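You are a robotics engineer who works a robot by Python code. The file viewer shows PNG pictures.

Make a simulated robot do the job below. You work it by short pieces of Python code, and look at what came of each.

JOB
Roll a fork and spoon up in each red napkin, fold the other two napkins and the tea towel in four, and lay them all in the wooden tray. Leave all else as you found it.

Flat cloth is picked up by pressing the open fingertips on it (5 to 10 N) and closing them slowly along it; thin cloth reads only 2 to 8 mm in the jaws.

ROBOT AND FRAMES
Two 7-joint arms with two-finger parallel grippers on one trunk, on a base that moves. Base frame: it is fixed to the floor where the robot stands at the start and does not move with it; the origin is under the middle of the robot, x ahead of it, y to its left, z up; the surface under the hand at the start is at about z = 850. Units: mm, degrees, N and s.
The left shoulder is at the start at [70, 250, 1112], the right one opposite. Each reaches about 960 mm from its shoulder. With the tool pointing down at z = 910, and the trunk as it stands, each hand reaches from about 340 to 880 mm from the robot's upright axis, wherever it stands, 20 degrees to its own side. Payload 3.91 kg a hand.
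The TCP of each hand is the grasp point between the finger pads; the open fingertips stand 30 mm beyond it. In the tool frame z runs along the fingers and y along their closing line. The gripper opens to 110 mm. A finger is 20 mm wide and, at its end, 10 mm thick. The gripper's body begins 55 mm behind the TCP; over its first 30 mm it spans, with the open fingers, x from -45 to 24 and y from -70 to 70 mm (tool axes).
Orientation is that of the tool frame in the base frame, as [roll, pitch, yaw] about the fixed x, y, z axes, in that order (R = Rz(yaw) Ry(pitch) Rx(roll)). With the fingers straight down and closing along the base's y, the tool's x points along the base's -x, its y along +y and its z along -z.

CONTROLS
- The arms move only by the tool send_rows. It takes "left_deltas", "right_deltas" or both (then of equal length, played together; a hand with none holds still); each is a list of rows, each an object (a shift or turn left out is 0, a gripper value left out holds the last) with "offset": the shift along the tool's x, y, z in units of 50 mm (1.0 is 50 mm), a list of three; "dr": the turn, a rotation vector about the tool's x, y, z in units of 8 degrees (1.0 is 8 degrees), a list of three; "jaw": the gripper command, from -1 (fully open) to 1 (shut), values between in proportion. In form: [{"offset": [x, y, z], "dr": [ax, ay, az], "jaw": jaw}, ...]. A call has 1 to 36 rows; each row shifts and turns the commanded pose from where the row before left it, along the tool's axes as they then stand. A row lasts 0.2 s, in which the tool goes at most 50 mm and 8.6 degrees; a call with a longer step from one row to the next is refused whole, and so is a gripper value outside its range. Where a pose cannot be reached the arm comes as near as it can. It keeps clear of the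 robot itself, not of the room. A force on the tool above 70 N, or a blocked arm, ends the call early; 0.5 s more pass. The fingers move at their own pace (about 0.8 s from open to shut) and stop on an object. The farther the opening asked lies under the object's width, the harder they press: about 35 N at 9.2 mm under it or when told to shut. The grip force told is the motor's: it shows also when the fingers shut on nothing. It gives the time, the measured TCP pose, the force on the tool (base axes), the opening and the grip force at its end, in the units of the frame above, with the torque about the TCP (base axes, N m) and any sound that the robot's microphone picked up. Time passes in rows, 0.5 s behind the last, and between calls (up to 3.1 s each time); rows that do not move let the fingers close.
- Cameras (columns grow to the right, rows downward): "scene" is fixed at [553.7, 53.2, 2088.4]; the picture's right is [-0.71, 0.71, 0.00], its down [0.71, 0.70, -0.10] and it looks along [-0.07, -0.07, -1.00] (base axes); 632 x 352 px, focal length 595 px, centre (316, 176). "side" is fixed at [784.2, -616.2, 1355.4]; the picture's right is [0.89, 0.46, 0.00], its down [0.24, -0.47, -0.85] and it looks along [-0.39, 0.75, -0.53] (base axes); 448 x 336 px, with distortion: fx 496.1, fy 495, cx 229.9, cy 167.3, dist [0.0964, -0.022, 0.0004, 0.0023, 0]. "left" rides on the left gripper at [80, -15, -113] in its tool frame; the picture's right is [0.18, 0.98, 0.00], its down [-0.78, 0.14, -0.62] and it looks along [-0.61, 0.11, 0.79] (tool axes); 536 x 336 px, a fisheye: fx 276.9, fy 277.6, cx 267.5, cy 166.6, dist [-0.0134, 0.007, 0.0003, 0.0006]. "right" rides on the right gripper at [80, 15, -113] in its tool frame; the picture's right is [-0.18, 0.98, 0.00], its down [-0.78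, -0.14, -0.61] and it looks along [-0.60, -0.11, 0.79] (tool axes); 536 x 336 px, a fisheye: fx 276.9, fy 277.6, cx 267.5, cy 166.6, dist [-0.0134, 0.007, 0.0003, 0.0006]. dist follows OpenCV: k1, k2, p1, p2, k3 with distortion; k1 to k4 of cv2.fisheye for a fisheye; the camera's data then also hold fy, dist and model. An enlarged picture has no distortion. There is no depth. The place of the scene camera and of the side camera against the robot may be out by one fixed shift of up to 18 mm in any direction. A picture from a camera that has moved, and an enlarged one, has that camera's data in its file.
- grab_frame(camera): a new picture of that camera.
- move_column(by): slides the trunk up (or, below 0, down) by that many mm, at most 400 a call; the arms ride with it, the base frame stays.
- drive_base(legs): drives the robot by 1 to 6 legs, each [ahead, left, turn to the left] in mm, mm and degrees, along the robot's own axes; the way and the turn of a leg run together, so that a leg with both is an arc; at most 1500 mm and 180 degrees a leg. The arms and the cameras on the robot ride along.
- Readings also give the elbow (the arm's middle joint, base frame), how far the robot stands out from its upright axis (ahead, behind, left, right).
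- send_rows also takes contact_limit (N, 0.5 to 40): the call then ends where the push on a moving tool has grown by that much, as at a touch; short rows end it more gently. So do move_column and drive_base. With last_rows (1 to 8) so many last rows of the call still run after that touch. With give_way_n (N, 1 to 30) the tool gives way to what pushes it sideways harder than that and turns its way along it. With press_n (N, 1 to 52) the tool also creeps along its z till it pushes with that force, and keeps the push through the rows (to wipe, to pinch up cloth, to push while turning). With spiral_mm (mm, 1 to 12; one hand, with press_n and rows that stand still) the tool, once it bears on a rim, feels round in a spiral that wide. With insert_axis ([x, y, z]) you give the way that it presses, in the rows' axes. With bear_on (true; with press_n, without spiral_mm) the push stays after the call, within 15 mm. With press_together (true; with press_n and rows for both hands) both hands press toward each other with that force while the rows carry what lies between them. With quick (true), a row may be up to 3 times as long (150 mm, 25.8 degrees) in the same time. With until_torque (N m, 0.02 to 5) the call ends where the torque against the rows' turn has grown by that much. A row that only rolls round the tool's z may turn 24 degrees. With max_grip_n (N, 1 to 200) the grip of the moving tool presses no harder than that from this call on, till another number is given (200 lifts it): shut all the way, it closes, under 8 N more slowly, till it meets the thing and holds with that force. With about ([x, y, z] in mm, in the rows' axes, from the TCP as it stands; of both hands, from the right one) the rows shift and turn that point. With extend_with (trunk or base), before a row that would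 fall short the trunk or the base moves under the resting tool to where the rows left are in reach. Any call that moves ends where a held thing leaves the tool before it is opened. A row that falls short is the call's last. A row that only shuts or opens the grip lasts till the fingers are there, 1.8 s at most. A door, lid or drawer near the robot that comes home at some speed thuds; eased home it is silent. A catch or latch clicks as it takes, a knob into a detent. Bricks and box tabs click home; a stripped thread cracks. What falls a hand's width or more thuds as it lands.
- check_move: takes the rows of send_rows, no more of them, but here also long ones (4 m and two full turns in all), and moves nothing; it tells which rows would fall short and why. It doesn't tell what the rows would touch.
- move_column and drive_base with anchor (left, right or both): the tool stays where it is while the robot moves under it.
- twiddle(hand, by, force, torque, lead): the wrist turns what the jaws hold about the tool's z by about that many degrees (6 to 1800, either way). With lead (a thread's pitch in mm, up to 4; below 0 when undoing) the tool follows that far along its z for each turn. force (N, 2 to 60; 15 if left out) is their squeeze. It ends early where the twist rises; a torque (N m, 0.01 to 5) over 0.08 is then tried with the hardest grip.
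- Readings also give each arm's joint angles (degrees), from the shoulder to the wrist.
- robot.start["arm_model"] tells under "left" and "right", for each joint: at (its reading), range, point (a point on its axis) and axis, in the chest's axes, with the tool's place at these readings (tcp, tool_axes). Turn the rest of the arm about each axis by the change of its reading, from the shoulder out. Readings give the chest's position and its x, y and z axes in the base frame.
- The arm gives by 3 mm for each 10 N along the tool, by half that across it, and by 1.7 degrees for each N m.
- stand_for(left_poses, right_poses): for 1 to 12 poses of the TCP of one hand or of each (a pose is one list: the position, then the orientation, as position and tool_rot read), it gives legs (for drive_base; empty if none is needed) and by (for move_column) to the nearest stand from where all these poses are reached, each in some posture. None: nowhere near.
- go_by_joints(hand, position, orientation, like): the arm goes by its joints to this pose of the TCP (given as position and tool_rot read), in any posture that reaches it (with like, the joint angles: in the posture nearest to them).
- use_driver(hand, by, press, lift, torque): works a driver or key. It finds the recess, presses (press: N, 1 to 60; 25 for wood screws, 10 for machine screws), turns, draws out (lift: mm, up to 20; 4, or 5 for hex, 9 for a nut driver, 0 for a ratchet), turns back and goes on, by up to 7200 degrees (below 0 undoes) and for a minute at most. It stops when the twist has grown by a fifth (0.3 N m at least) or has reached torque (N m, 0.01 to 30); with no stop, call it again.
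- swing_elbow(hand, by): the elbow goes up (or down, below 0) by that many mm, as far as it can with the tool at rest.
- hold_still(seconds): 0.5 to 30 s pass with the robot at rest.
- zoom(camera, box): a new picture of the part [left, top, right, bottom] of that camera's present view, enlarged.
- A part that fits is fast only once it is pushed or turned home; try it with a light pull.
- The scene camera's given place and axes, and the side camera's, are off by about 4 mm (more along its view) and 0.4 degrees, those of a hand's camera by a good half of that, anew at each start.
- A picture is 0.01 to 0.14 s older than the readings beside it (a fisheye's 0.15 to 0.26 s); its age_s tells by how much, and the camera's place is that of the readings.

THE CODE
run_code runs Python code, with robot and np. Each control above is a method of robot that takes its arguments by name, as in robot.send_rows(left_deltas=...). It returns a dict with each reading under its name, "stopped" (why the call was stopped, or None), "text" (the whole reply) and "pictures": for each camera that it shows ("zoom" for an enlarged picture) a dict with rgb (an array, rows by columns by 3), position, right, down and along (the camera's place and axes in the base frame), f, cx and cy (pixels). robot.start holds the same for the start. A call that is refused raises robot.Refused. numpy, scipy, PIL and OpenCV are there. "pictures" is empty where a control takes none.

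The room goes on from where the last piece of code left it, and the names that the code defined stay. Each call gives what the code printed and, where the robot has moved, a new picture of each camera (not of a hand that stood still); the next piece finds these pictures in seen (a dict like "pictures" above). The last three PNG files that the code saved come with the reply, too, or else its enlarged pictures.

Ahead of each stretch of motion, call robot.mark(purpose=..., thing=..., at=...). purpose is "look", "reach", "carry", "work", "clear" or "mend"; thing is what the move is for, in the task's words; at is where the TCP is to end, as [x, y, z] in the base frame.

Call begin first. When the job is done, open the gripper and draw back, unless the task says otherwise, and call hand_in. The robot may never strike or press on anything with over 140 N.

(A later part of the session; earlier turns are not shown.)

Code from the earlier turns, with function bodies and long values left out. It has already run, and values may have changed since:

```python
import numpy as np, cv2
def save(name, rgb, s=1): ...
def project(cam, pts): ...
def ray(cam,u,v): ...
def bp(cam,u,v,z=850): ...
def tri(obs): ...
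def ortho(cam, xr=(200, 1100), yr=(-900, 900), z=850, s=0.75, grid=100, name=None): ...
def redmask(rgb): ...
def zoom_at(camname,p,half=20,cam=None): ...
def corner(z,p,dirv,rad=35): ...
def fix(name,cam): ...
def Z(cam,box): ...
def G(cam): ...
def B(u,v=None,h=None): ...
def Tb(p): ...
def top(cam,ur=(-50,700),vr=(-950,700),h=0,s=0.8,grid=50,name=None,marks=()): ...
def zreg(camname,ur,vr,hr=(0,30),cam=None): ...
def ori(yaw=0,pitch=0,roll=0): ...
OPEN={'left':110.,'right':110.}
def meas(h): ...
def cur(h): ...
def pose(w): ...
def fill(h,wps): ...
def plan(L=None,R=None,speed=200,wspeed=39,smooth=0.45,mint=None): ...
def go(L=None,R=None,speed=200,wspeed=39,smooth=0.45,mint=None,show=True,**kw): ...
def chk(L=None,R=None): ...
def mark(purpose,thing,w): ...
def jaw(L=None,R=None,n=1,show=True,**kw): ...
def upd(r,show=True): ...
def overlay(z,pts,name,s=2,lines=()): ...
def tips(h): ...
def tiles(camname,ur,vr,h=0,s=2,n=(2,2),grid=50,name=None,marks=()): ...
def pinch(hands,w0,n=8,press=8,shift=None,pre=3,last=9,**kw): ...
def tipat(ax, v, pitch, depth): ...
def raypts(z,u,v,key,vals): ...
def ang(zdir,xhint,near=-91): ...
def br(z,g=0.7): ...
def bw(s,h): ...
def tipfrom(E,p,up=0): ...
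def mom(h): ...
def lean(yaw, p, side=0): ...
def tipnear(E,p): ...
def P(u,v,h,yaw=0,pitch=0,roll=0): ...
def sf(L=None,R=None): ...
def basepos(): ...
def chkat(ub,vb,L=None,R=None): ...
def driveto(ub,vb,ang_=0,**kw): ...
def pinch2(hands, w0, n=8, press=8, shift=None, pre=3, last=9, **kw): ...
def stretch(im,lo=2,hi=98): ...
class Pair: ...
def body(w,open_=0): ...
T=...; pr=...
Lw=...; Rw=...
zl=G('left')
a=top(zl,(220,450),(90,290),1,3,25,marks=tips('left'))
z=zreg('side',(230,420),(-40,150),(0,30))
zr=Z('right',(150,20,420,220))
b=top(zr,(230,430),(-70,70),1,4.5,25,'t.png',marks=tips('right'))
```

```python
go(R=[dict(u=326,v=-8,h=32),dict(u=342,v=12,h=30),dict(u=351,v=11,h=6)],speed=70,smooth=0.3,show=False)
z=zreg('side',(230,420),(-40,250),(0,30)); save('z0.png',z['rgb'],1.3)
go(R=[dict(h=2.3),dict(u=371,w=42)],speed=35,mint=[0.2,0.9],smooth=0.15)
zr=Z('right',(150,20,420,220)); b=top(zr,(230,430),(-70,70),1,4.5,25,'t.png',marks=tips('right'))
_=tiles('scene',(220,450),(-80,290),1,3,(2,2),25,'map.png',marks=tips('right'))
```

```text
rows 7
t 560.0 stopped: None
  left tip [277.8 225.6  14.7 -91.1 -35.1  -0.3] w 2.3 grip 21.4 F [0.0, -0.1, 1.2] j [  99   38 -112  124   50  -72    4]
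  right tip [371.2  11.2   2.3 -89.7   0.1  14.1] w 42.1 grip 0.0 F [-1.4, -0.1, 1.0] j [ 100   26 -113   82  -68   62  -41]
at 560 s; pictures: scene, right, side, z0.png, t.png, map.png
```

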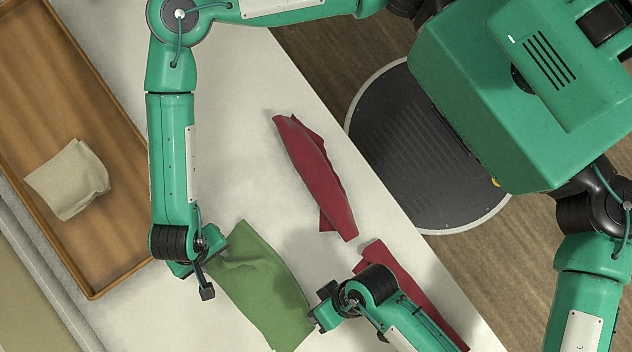

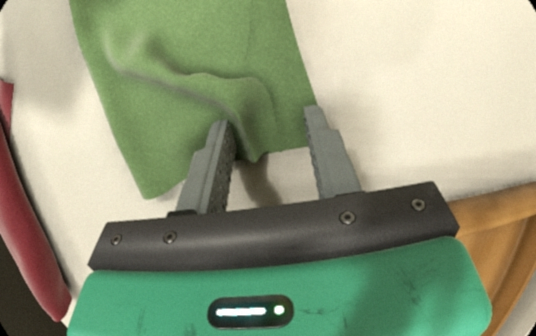

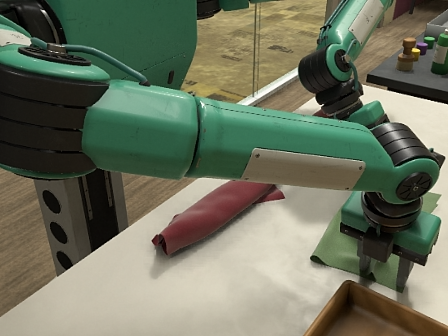

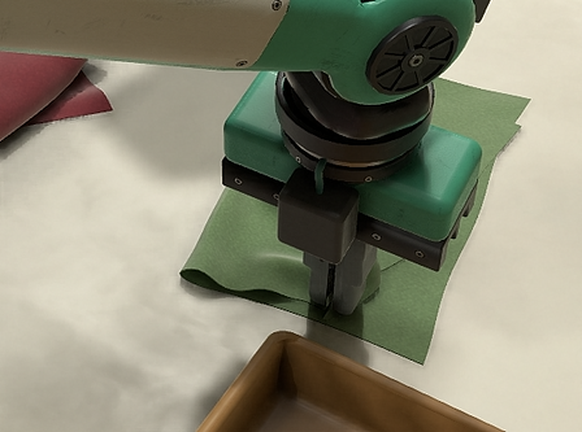

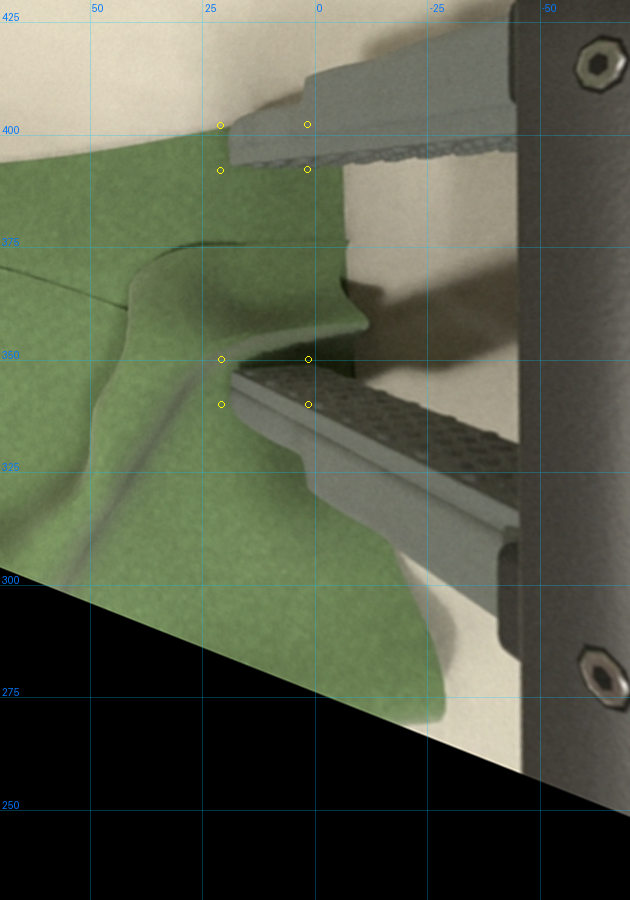

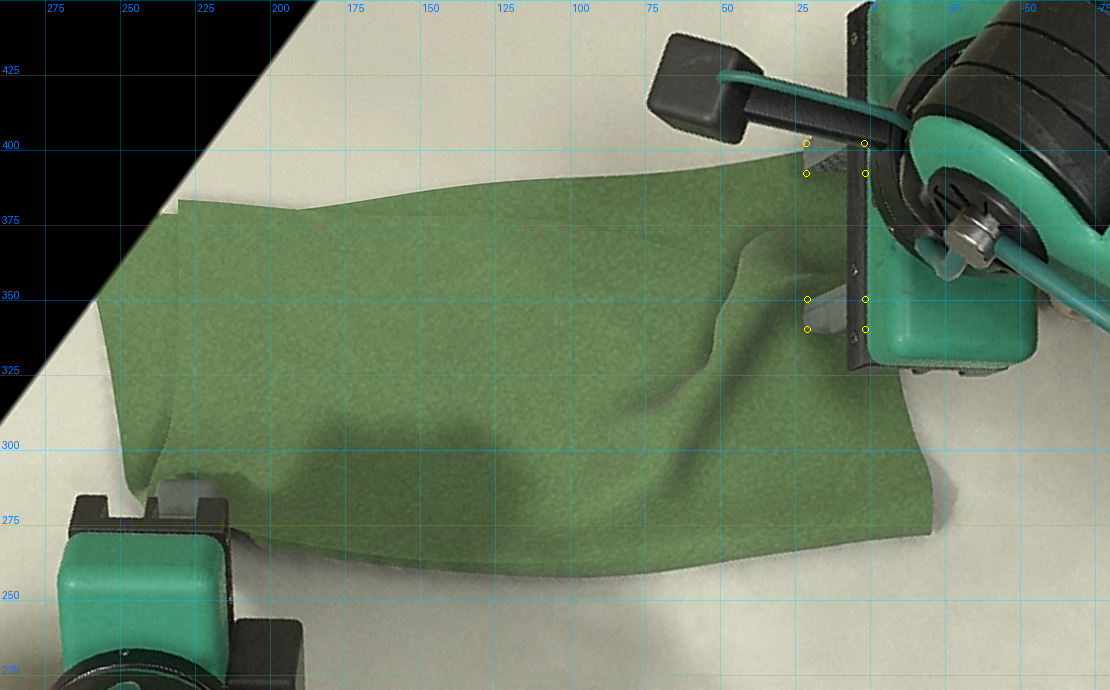

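```python
mark('mend','green napkin',(284,1,1,-90,0,0))
go(R=[dict(h=35,u=366,roll=10),dict(u=292,v=2,h=36,roll=0,w=44,yaw=-88),dict(u=284,v=1,h=20),dict(h=2)],speed=[100,130,80,60],smooth=0.3,show=False)
z=zreg('side',(230,420),(-40,150),(0,30)); save('z0.png',z['rgb'],1.3)
pinch(['right'],44,n=6,press=6,pre=3,last=10,shift={'right':(20,0)},max_grip_n=25)
z=zreg('side',(230,420),(-40,150),(0,30)); save('z1.png',z['rgb'],1.3)
zr=Z('right',(150,20,420,220)); save('z.png',zr['rgb'],1.3)
```

```text
t 564.8 stopped: None
  left tip [277.5 225.8  14.8 -91.1 -35.2  -0.3] w 2.3 grip 21.3 F [-0.5, -0.1, 1.3] j [  99   38 -112  123   50  -72    4]
  right tip [304.1   1.4  -0.5 -88.3  -0.2  -0.1] w 9.6 grip 22.3 F [-1.4, -0.5, 6.4] j [ 108   23 -121   94  -75   66  -27]
at 565 s; pictures: scene, right, side, z0.png, z1.png, z.png
```

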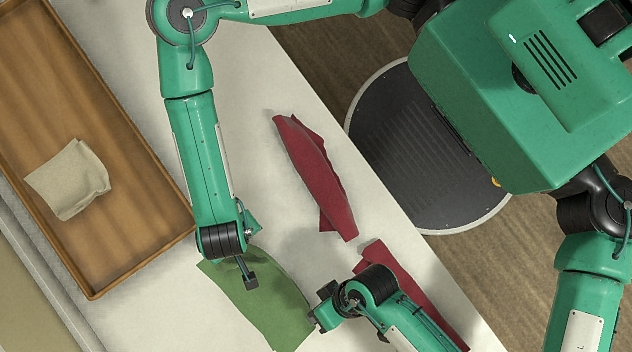

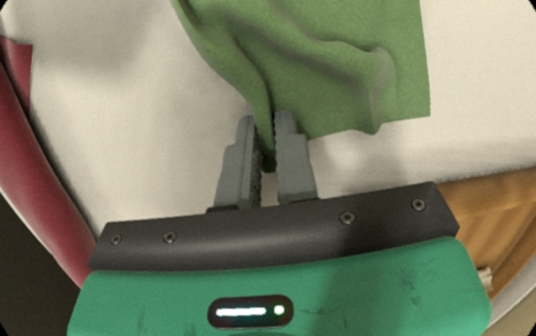

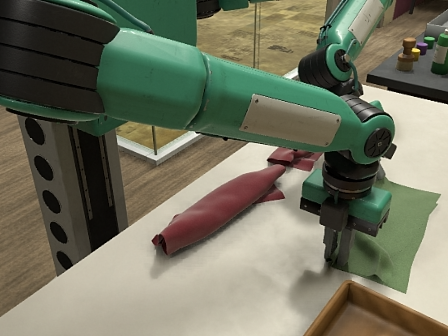

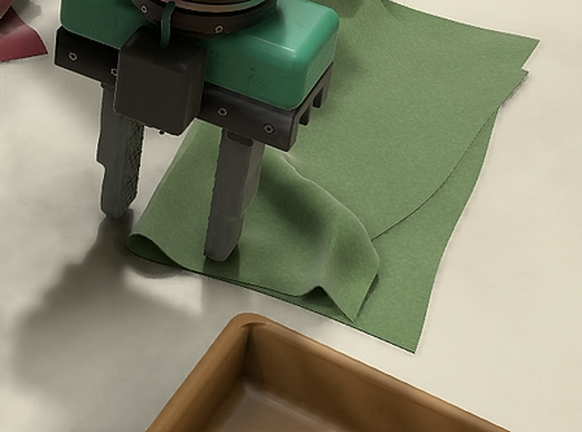

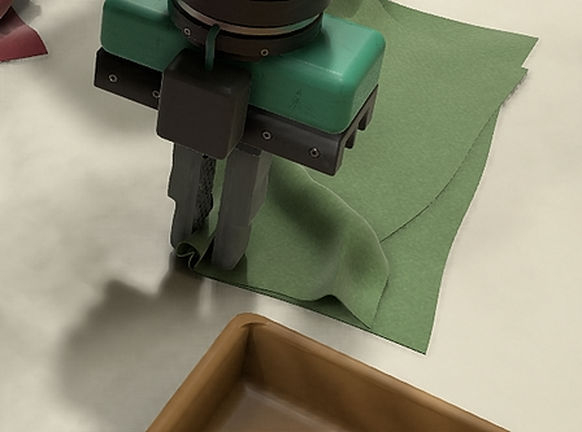

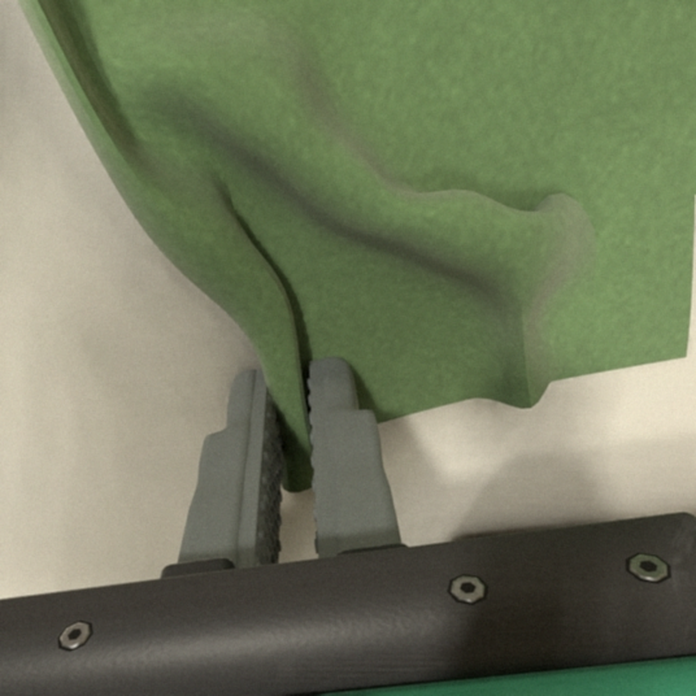

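```python
mark('mend','green napkin',(455,-4,140,-90,-38,0))
go(L=[dict(u=315,h=80,v=224,pitch=-30),dict(u=380,h=140,v=223,pitch=-34),dict(u=452,h=140,pitch=-40,yaw=-90)],R=[dict(u=325,h=72,v=-1,pitch=-10),dict(u=382,h=138,v=-3,pitch=-24),dict(u=452,h=138,pitch=-38,yaw=-90)],speed=130)
a=Z('left',(120,0,420,220))['rgb']; b=Z('right',(120,0,420,220))['rgb']; save('z.png',np.hstack([a,b]),1.1)
z=zreg('scene',(400,500),(-40,240),(20,150)); save('z1.png',z['rgb'],1.5)
```

```text
rows 12
t 567.7 stopped: None
  left tip [451.9 223.2 140.  -89.7 -40.1  -0.4] w 2.3 grip 21.4 F [-0.9, -0.3, 1.8] j [ 106   31 -105   95   65  -65  -18]
  right tip [452.7  -2.6 134.3 -89.9 -38.    0.1] w 9.4 grip 22.9 F [0.4, 0.4, -0.1] j [ 118   22 -123   92 -103   54  -12]
at 568 s; pictures: scene, right, left, side, z.png, z1.png
```

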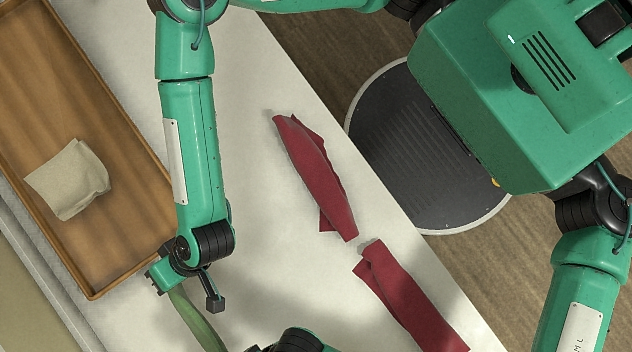

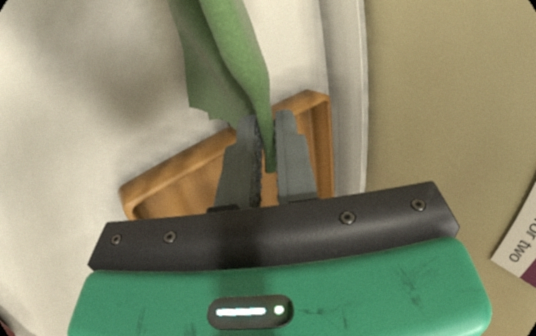

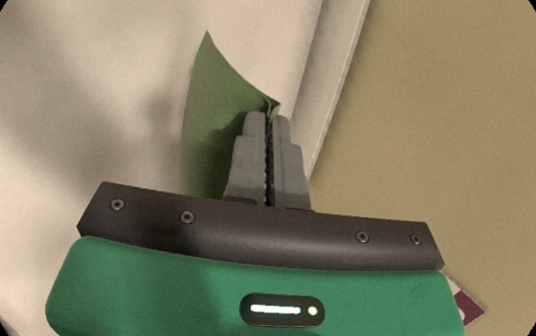

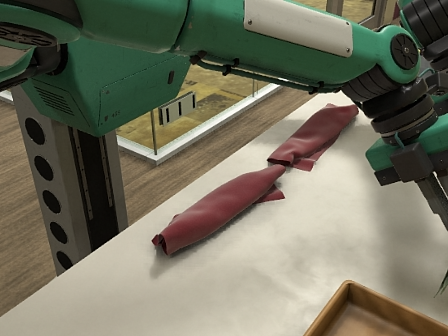

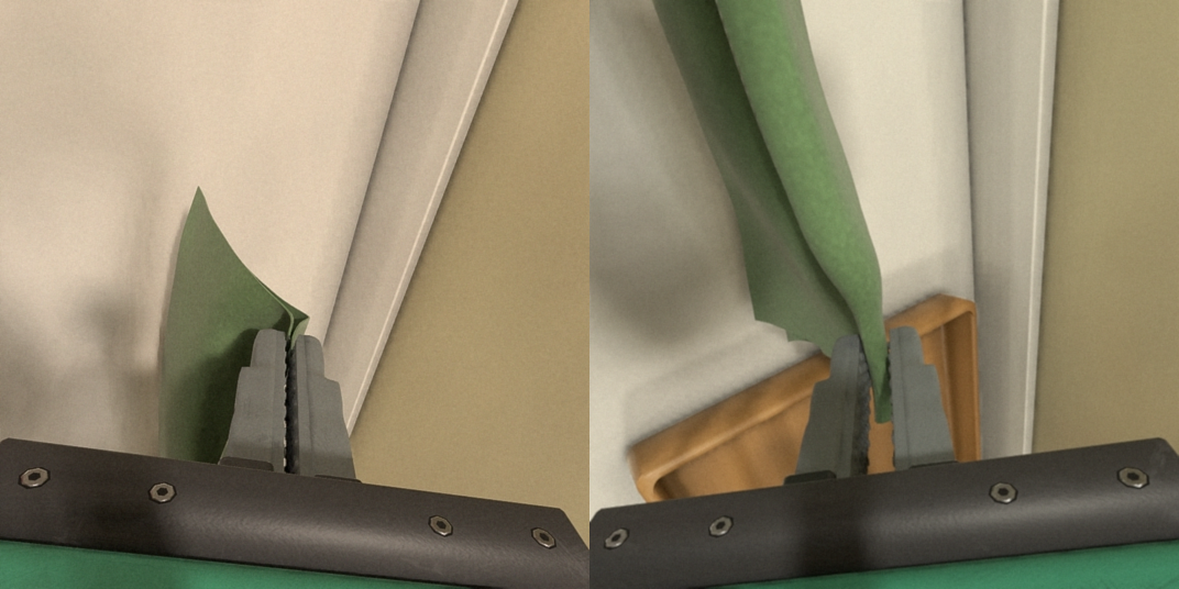

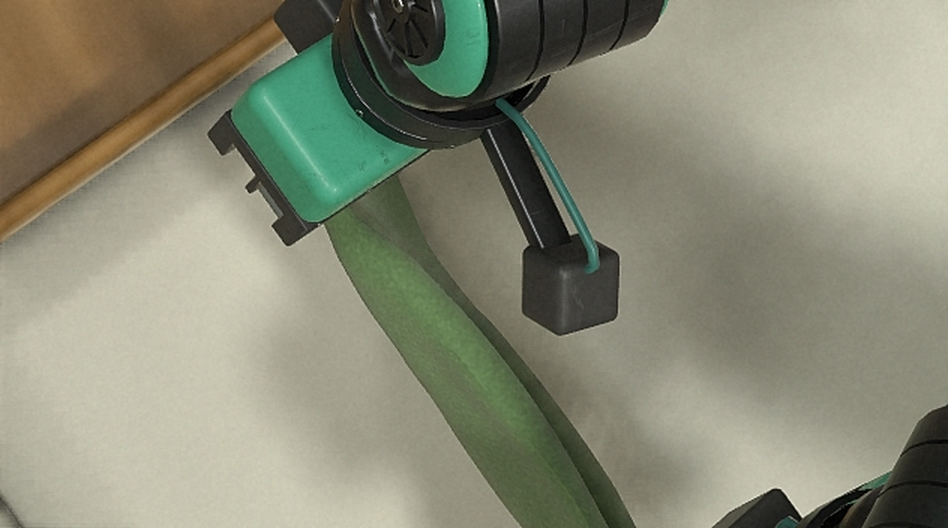

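```python
pth=[(445,116,-42),(385,92,-42),(312,40,-38),(276,15,-35)]
go(L=[dict(u=u,h=h,pitch=p,v=224.5) for u,h,p in pth],R=[dict(u=u,h=h-(2 if h>20 else 1),pitch=p,v=-4) for u,h,p in pth],speed=110)
zl=G('left'); a=top(zl,(220,450),(90,290),1,3,25,marks=tips('left'))
zr=G('right'); b=top(zr,(220,450),(-80,120),1,3,25,marks=tips('right'))
save('t.png',np.hstack([a,b]))
_=tiles('scene',(220,450),(-80,290),1,3,(2,2),25,'map.png')
z=zreg('side',(230,420),(-40,250),(0,30)); save('z1.png',z['rgb'],1.5)
```

```text
rows 13
t 571.9 stopped: None
  left tip [276.6 224.7  14.8 -90.  -35.   -0.2] w 2.3 grip 21.5 F [-0.6, 0.0, 1.4] j [  98   38 -110  124   50  -73    5]
  right tip [275.4  -4.2  15.  -89.9 -34.6  -0.2] w 9.4 grip 22.9 F [0.3, 0.4, 0.1] j [ 114   25 -128  122 -124   62   19]
at 572 s; pictures: scene, right, left, side, t.png, map.png, z1.png
```

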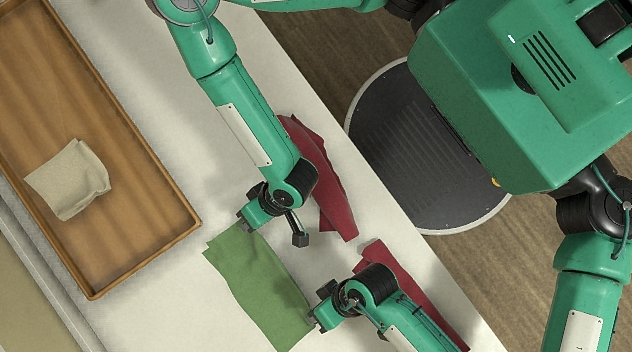

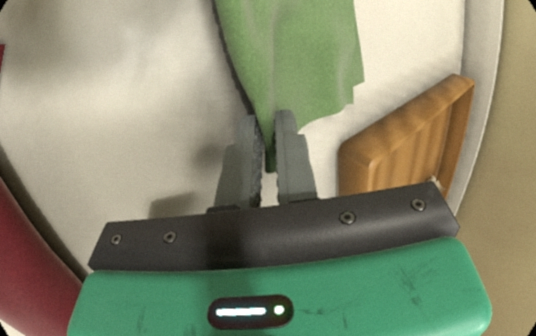

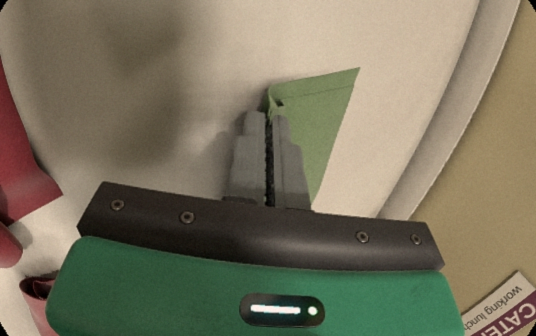

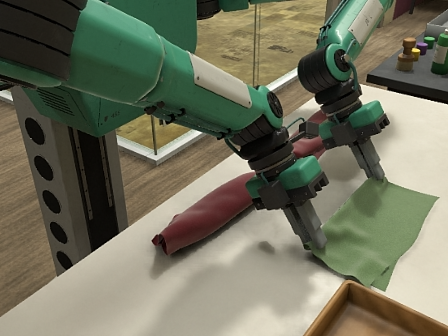

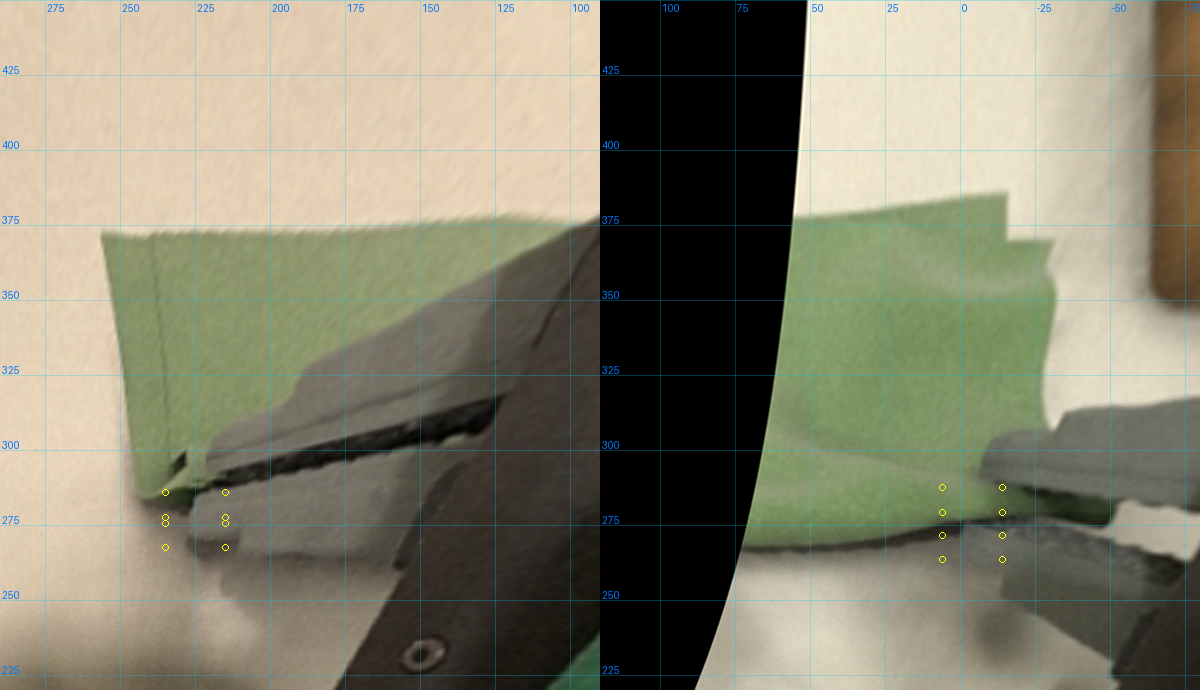

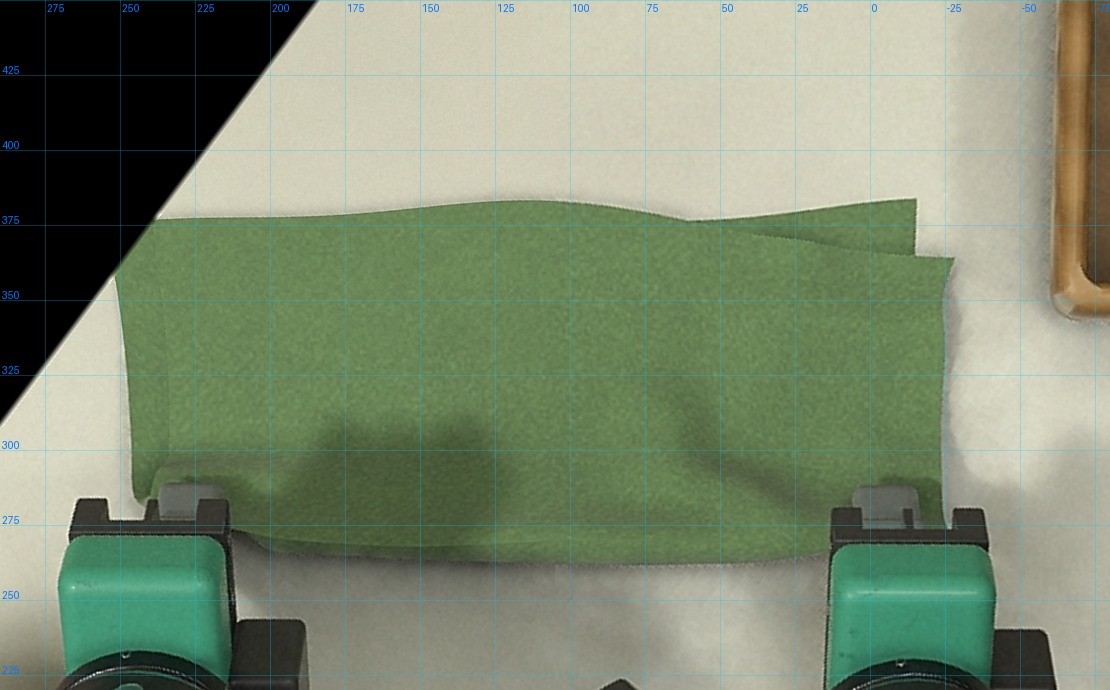

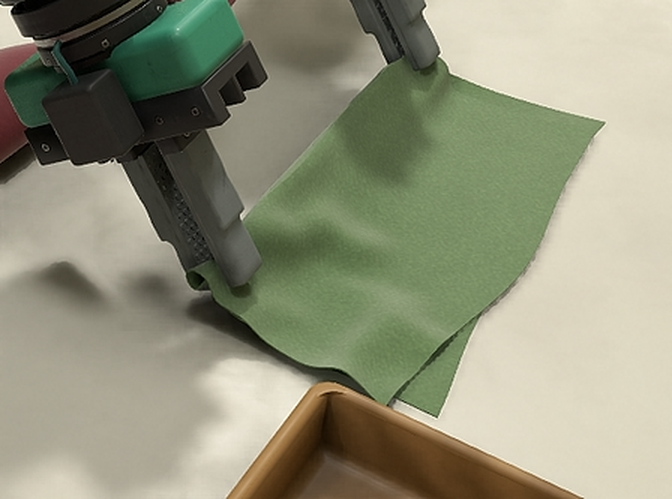

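```python
OPEN['right']=9; OPEN['left']=2
mark('clear','green napkin',(235,-4,55,-90,-27,0))
go(L=[dict(w=13,h=14,u=271,pitch=-32),dict(u=246,h=14,pitch=-25),dict(u=232,h=55,w=26)],R=[dict(w=18,h=15,u=271,pitch=-32),dict(u=250,h=15,pitch=-25),dict(u=236,h=55,w=26)],speed=[50,60,120],mint=[0.5,0.3,0.2],smooth=0.25,show=False)
Lw=[dict(u=228,v=200,h=85,yaw=-50,pitch=-24,w=45),dict(u=255,v=115,h=50,yaw=0,pitch=-20,roll=0,w=53)]
Rw=[dict(u=325,v=15,h=90,yaw=-50,pitch=0,w=45),dict(u=368,v=113,h=50,yaw=0,pitch=20,roll=0,w=53)]
r=chk(Lw,Rw)
if 'every row' in r['text']:
    mark('reach','green napkin',(358,113,3,0,20,0))
    go(L=Lw,R=Rw,speed=150)
    zl=G('left'); a=top(zl,(210,420),(-60,290),1,2.4,25,marks=tips('left'))
    zr=Z('right',(40,0,500,230)); b=top(zr,(210,420),(-60,290),1,2.4,25,marks=tips('right'))
    save('t.png',np.hstack([a,b]))
    z=zreg('side',(230,400),(-30,260),(0,30)); save('z1.png',z['rgb'],1.6)
```

```text
every row is in reach
rows 16
t 578.2 stopped: None
  left tip [255.2 114.7  49.5  -0.2 -20.1   0.1] w 52.6 grip 0.0 F [-0.5, 0.3, 0.8] j [ 94  23 -95 112  72 -85  90]
  right tip [368.3 113.8  50.1  -0.   19.8  -0.1] w 53.3 grip 0.1 F [-1.4, 0.2, 0.7] j [  96    1 -106   48  -61   96 -134]
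at 578 s; pictures: scene, right, left, side, t.png, z1.png
```

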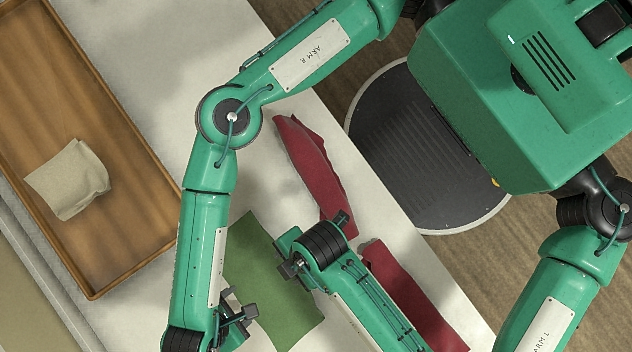

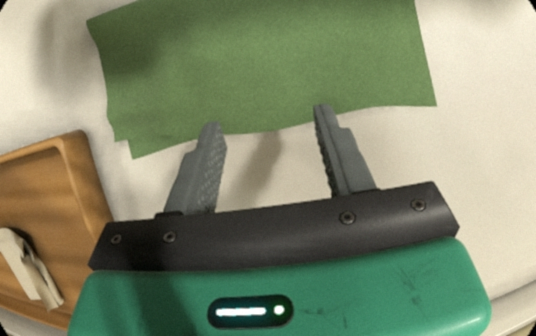

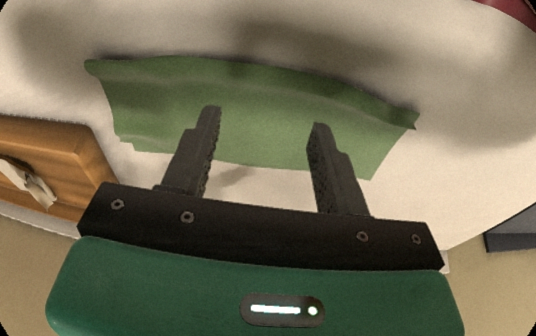

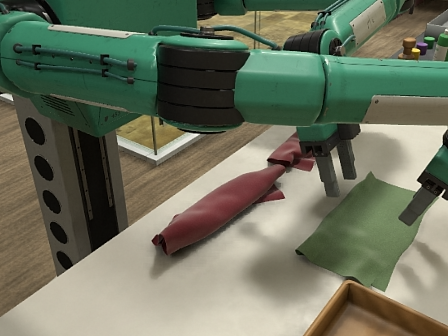

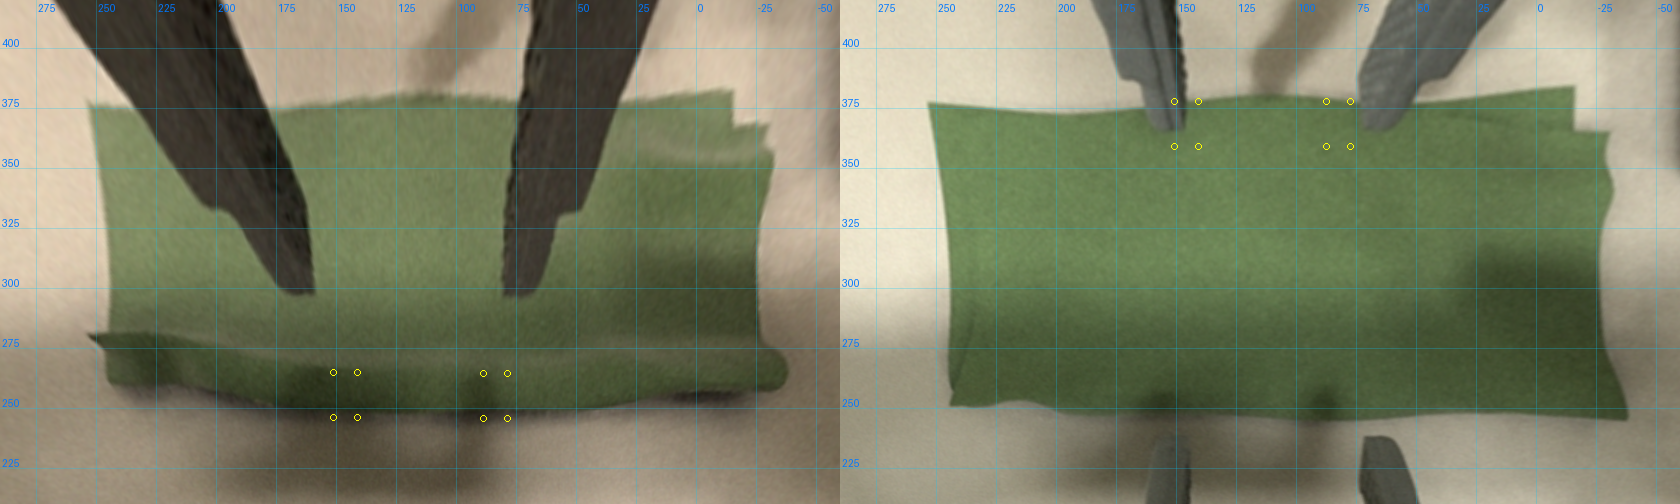

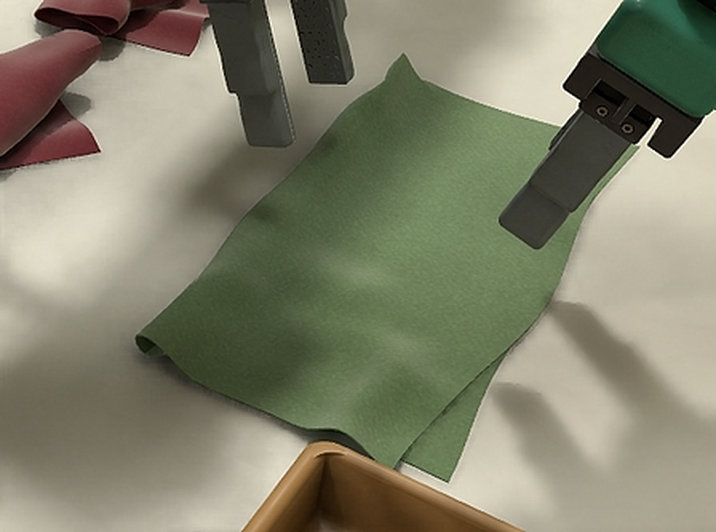

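```python
go(L=[dict(u=264,v=110,h=22),dict(u=264,h=6)],R=[dict(u=358,v=112,h=22),dict(u=357,h=6)],speed=[80,60],smooth=0.25,show=False)
pinch(['left','right'],53,n=5,press=9,pre=3,last=12,max_grip_n=25)
zr=Z('right',(40,0,500,230)); b=top(zr,(210,420),(-60,290),1,3,25,'t.png',marks=tips('right'))
z=zreg('side',(230,400),(-10,240),(0,30)); save('z1.png',z['rgb'],1.6)
z=zreg('side',(330,400),(60,160),(0,30)); save('z2.png',stretch(z['rgb']),1.6)
```

```text
t 583.1 stopped: None
  left tip [266.2 109.9   2.2  -0.2 -20.3   0.1] w 2.9 grip 22.3 F [0.8, 0.4, 9.1] j [ 91  22 -99 109  68 -81  90]
  right tip [354.5 111.6   2.1  -0.   19.7  -0.1] w 10.5 grip 20.8 F [-2.4, -0.6, 11.3] j [  94    2 -108   52  -61   92 -132]
at 583 s; pictures: scene, right, left, side, t.png, z1.png, z2.png
```

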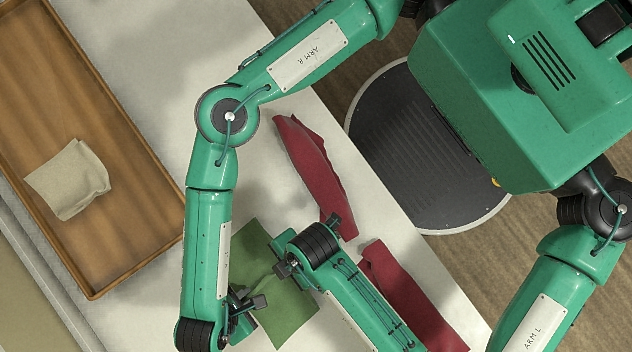

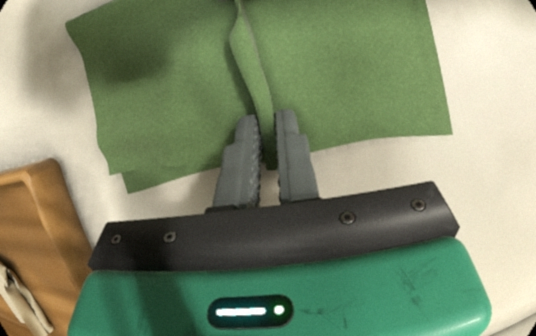

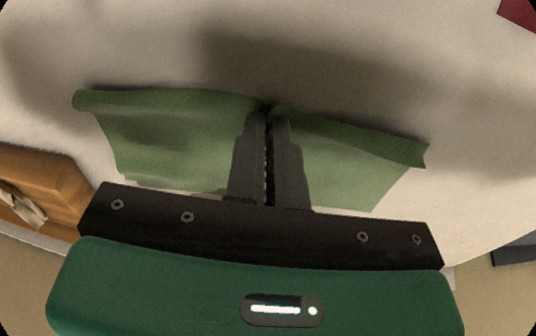

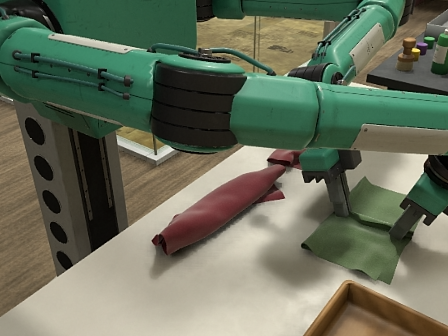

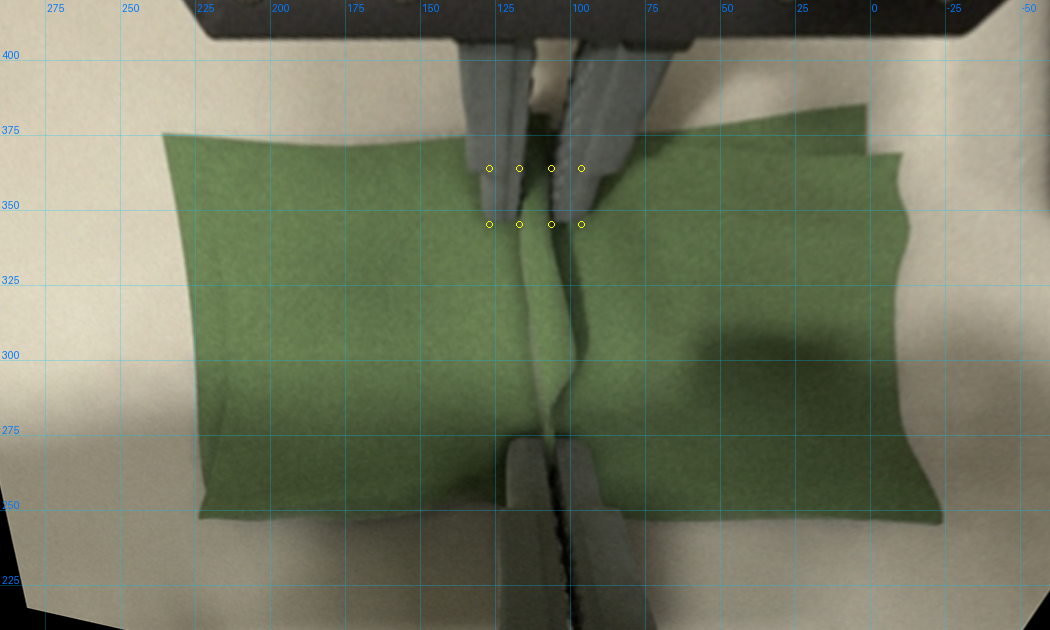

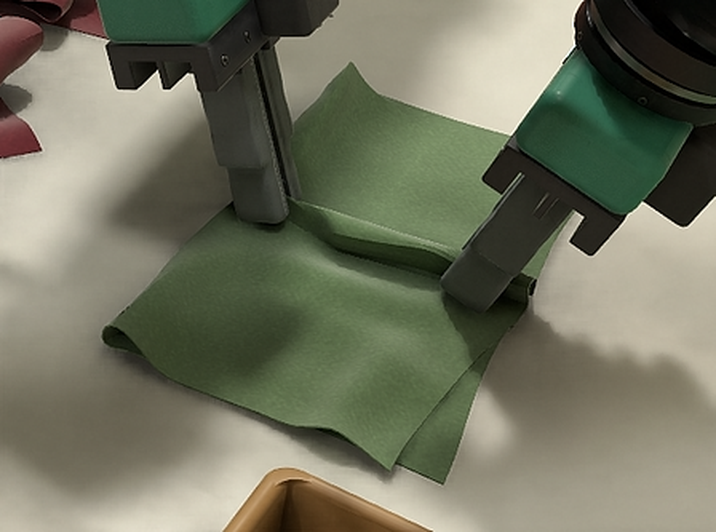

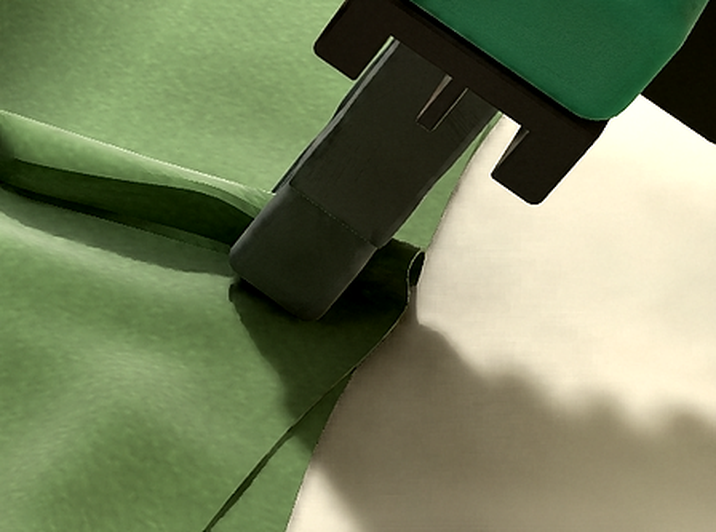

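```python
pr=Pair(); T=90-pr.psi; print(pr.c,pr.psi,pr.d)
Lw,Rw=pr.path([(pr.c[0],pr.c[1],70,0,0,2),(318,108,150,T*0.15,0,3),(350,100,175,T*0.55,-8,3),(420,92,180,T,-24,3)])
r=chk(Lw,Rw)
if 'every row' in r['text']:
    mark('work','green napkin',(420,46,180,-90,-24,20))
    go(L=Lw,R=Rw,speed=130)
    mark('carry','green napkin',(420,-198,180,-90,-24,20))
    driveto(-300,-150,0)
    zl=Z('left',(170,0,350,170)); zr=Z('right',(160,0,340,170)); zs=zreg('scene',(370,480),(-230,-70),(50,170))
    save('z.png',np.hstack([stretch(zl['rgb']),stretch(zr['rgb'])]),1.3); save('z1.png',stretch(zs['rgb']),1.3)
    zs=zreg('side',(370,480),(-230,-70),(50,170)); save('z2.png',stretch(zs['rgb']),1.3)
```

```text
[310.4 110.7   2.1] 181.0396942551816 88.28426911409262
every row is in reach
rows 20
t 587.8 stopped: None
  left tip [421.2 138.2 175.1 -91.2 -23.5 -20.3] w 2.6 grip 21.5 F [-1.0, 0.6, 1.2] j [ 97  28 -84  86  87 -70 -36]
  right tip [420.   45.7 174.8 -91.1 -24.   20.2] w 2.2 grip 21.7 F [-0.4, 0.3, 0.9] j [ 118   26 -115   88  -73   50  -35]
t 590.3 stopped: None
  left tip [ 424.5 -113.3  175.5  -91.7  -23.3  -20.6] w 2.6 grip 20.7 F [-0.9, 0.6, 1.4] j [ 97  28 -84  86  87 -70 -36]
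  right tip [ 422.7 -205.6  175.1  -92.   -24.4   19.4] w 2.2 grip 21.4 F [-0.3, -0.1, 0.9] j [ 118   26 -115   88  -73   50  -35]
base [-295.3 -148.2   -0.1]
at 592 s; pictures: scene, right, left, side, z.png, z1.png, z2.png
```

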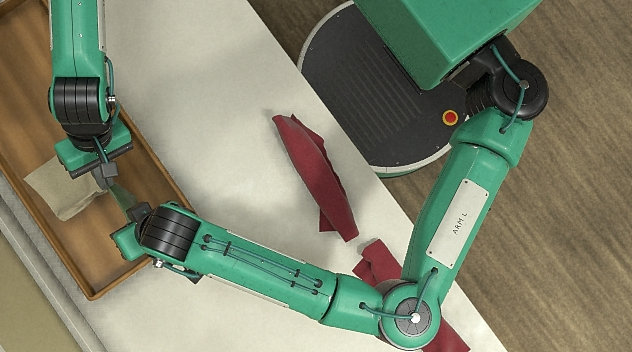

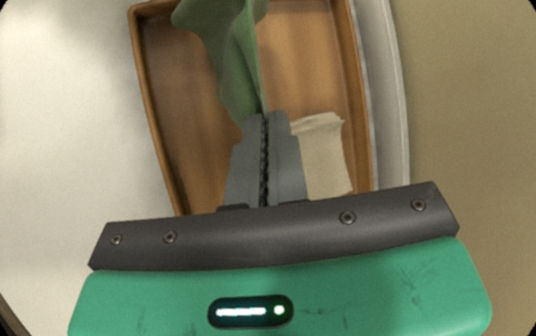

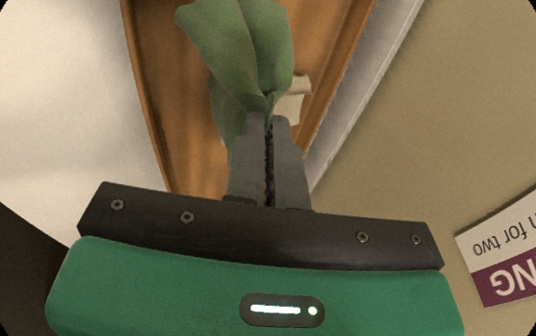

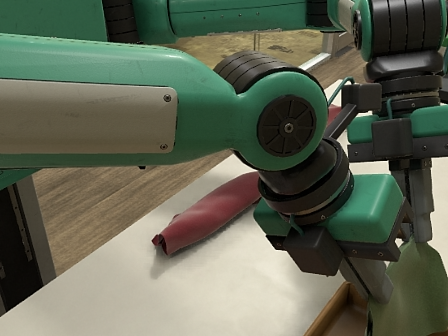

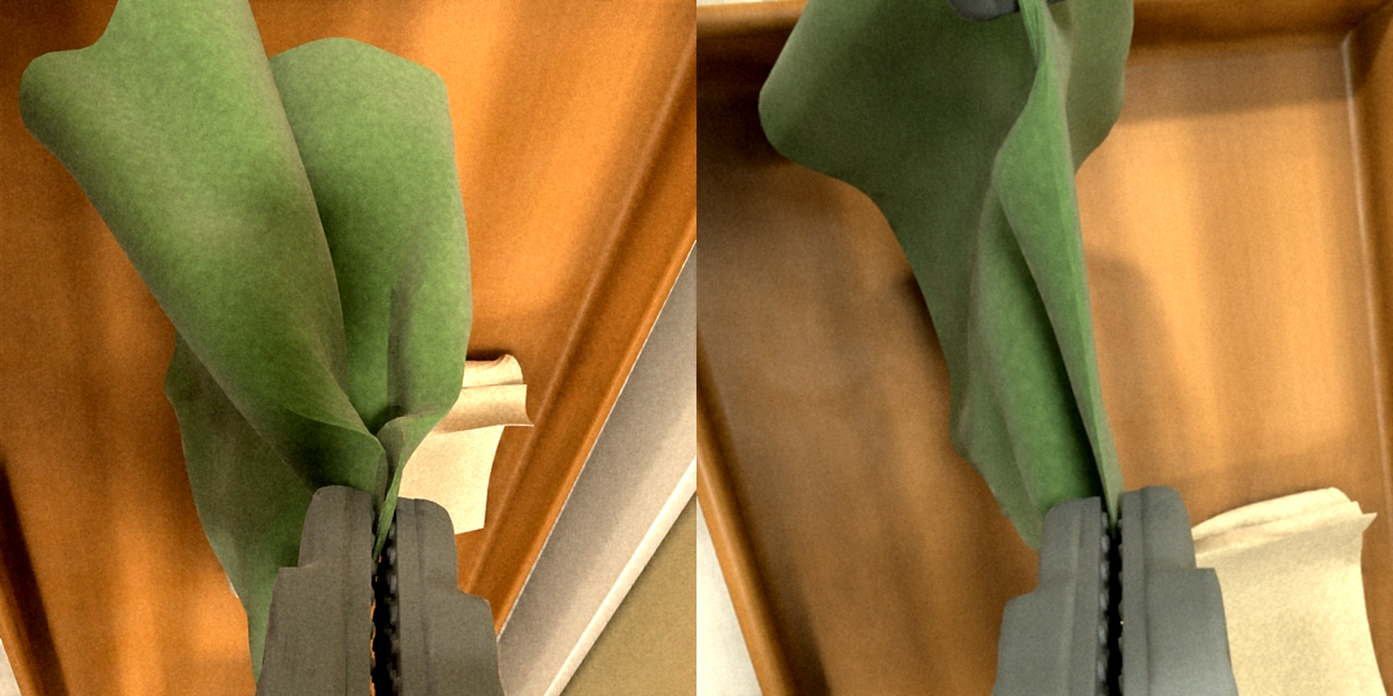

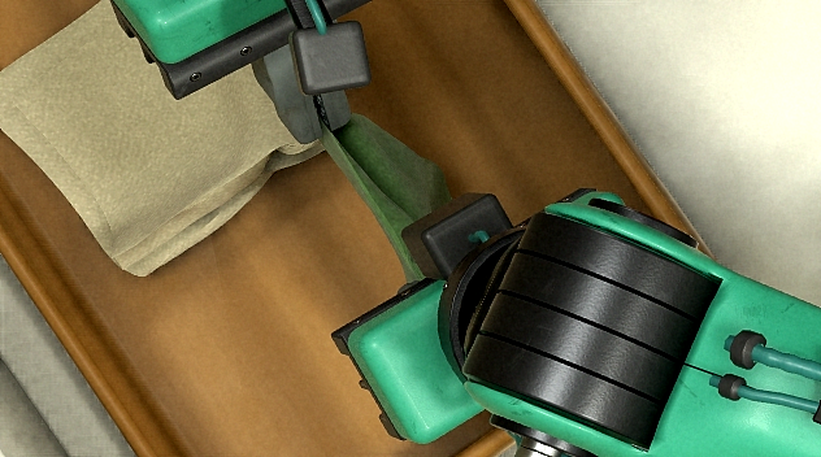

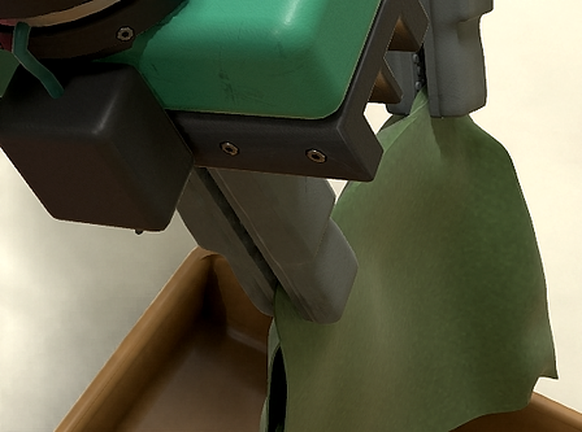

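```python
zs=Z('side',(350,230,448,336)); save('z2.png',br(zs,0.6),1.6)
zl=Z('left',(130,0,380,220)); save('z.png',br(zl,0.7),1.5)
Ll=G('left'); Rr=G('right'); S=G('side')
for c,nm,px in[(Ll,'L',(178,12)),(Ll,'L',(270,2)),(Ll,'L',(290,15)),(Ll,'L',(208,80)),(Rr,'R',(173,20)),(Rr,'R',(218,92)),(S,'S',(446,312))]:
    print(nm,px,raypts(c,*px,'h',[120,90,60]).round(0).tolist())
```

```text
L (178, 12) [[384.0, -61.0, 120.0], [386.0, -76.0, 90.0], [388.0, -91.0, 60.0]]
L (270, 2) [[439.0, -60.0, 120.0], [453.0, -75.0, 90.0], [467.0, -89.0, 60.0]]
L (290, 15) [[455.0, -70.0, 120.0], [472.0, -87.0, 90.0], [489.0, -104.0, 60.0]]
L (208, 80) [[401.0, -119.0, 120.0], [407.0, -145.0, 90.0], [413.0, -172.0, 60.0]]
R (173, 20) [[385.0, -116.0, 120.0], [387.0, -107.0, 90.0], [389.0, -98.0, 60.0]]
R (218, 92) [[407.0, -178.0, 120.0], [412.0, -179.0, 90.0], [418.0, -179.0, 60.0]]
S (446, 312) [[466.0, -128.0, 120.0], [463.0, -97.0, 90.0], [461.0, -65.0, 60.0]]
at 592 s; pictures: z2.png, z.png
```

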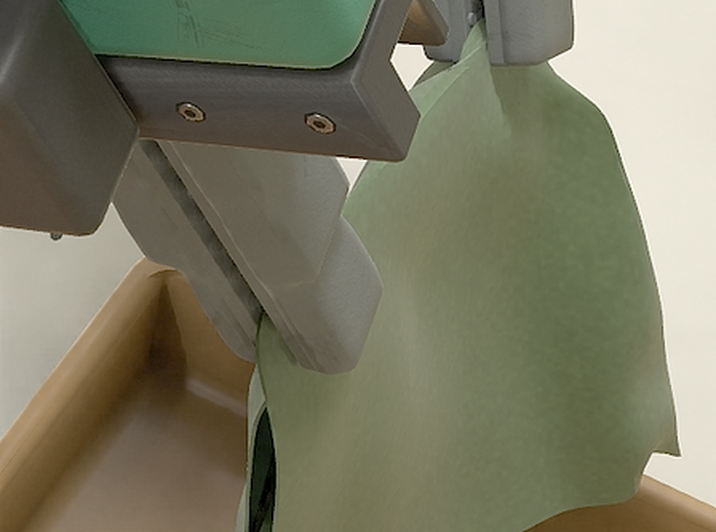

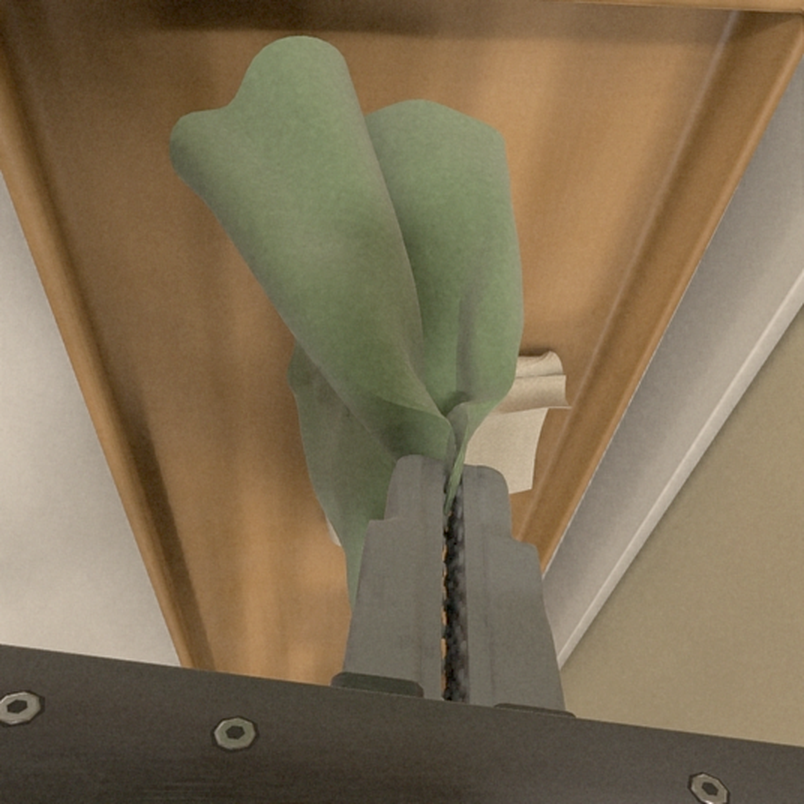

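```python
Lw,Rw=pr.path([(400,-110,186,T,-20,3),(330,20,182,T,-8,3)])
r=chk(Lw,Rw)
mark('mend','green napkin',(330,-26,182,-90,-8,20))
go(L=Lw,R=Rw,speed=130)
z=zreg('side',(270,400),(-50,100),(0,190)); save('z1.png',br(z,0.7),1.8)
zl=Z('left',(130,0,380,220)); zr=Z('right',(130,0,380,220)); save('z.png',np.hstack([br(zl,0.7),br(zr,0.7)]),1.2)
```

```text
every row is in reach
rows 10
t 594.7 stopped: None
  left tip [329.8  67.2 181.8 -91.4  -7.6 -20.3] w 2.5 grip 20.7 F [-1.0, 0.0, 0.5] j [ 97  50 -80  97 104 -84 -44]
  right tip [330.1 -24.4 181.9 -91.1  -8.5  19.5] w 2.2 grip 21.5 F [-0.7, 0.4, 1.1] j [ 117    7 -108   80  -61   60  -24]
at 595 s; pictures: scene, right, left, side, z1.png, z.png
```

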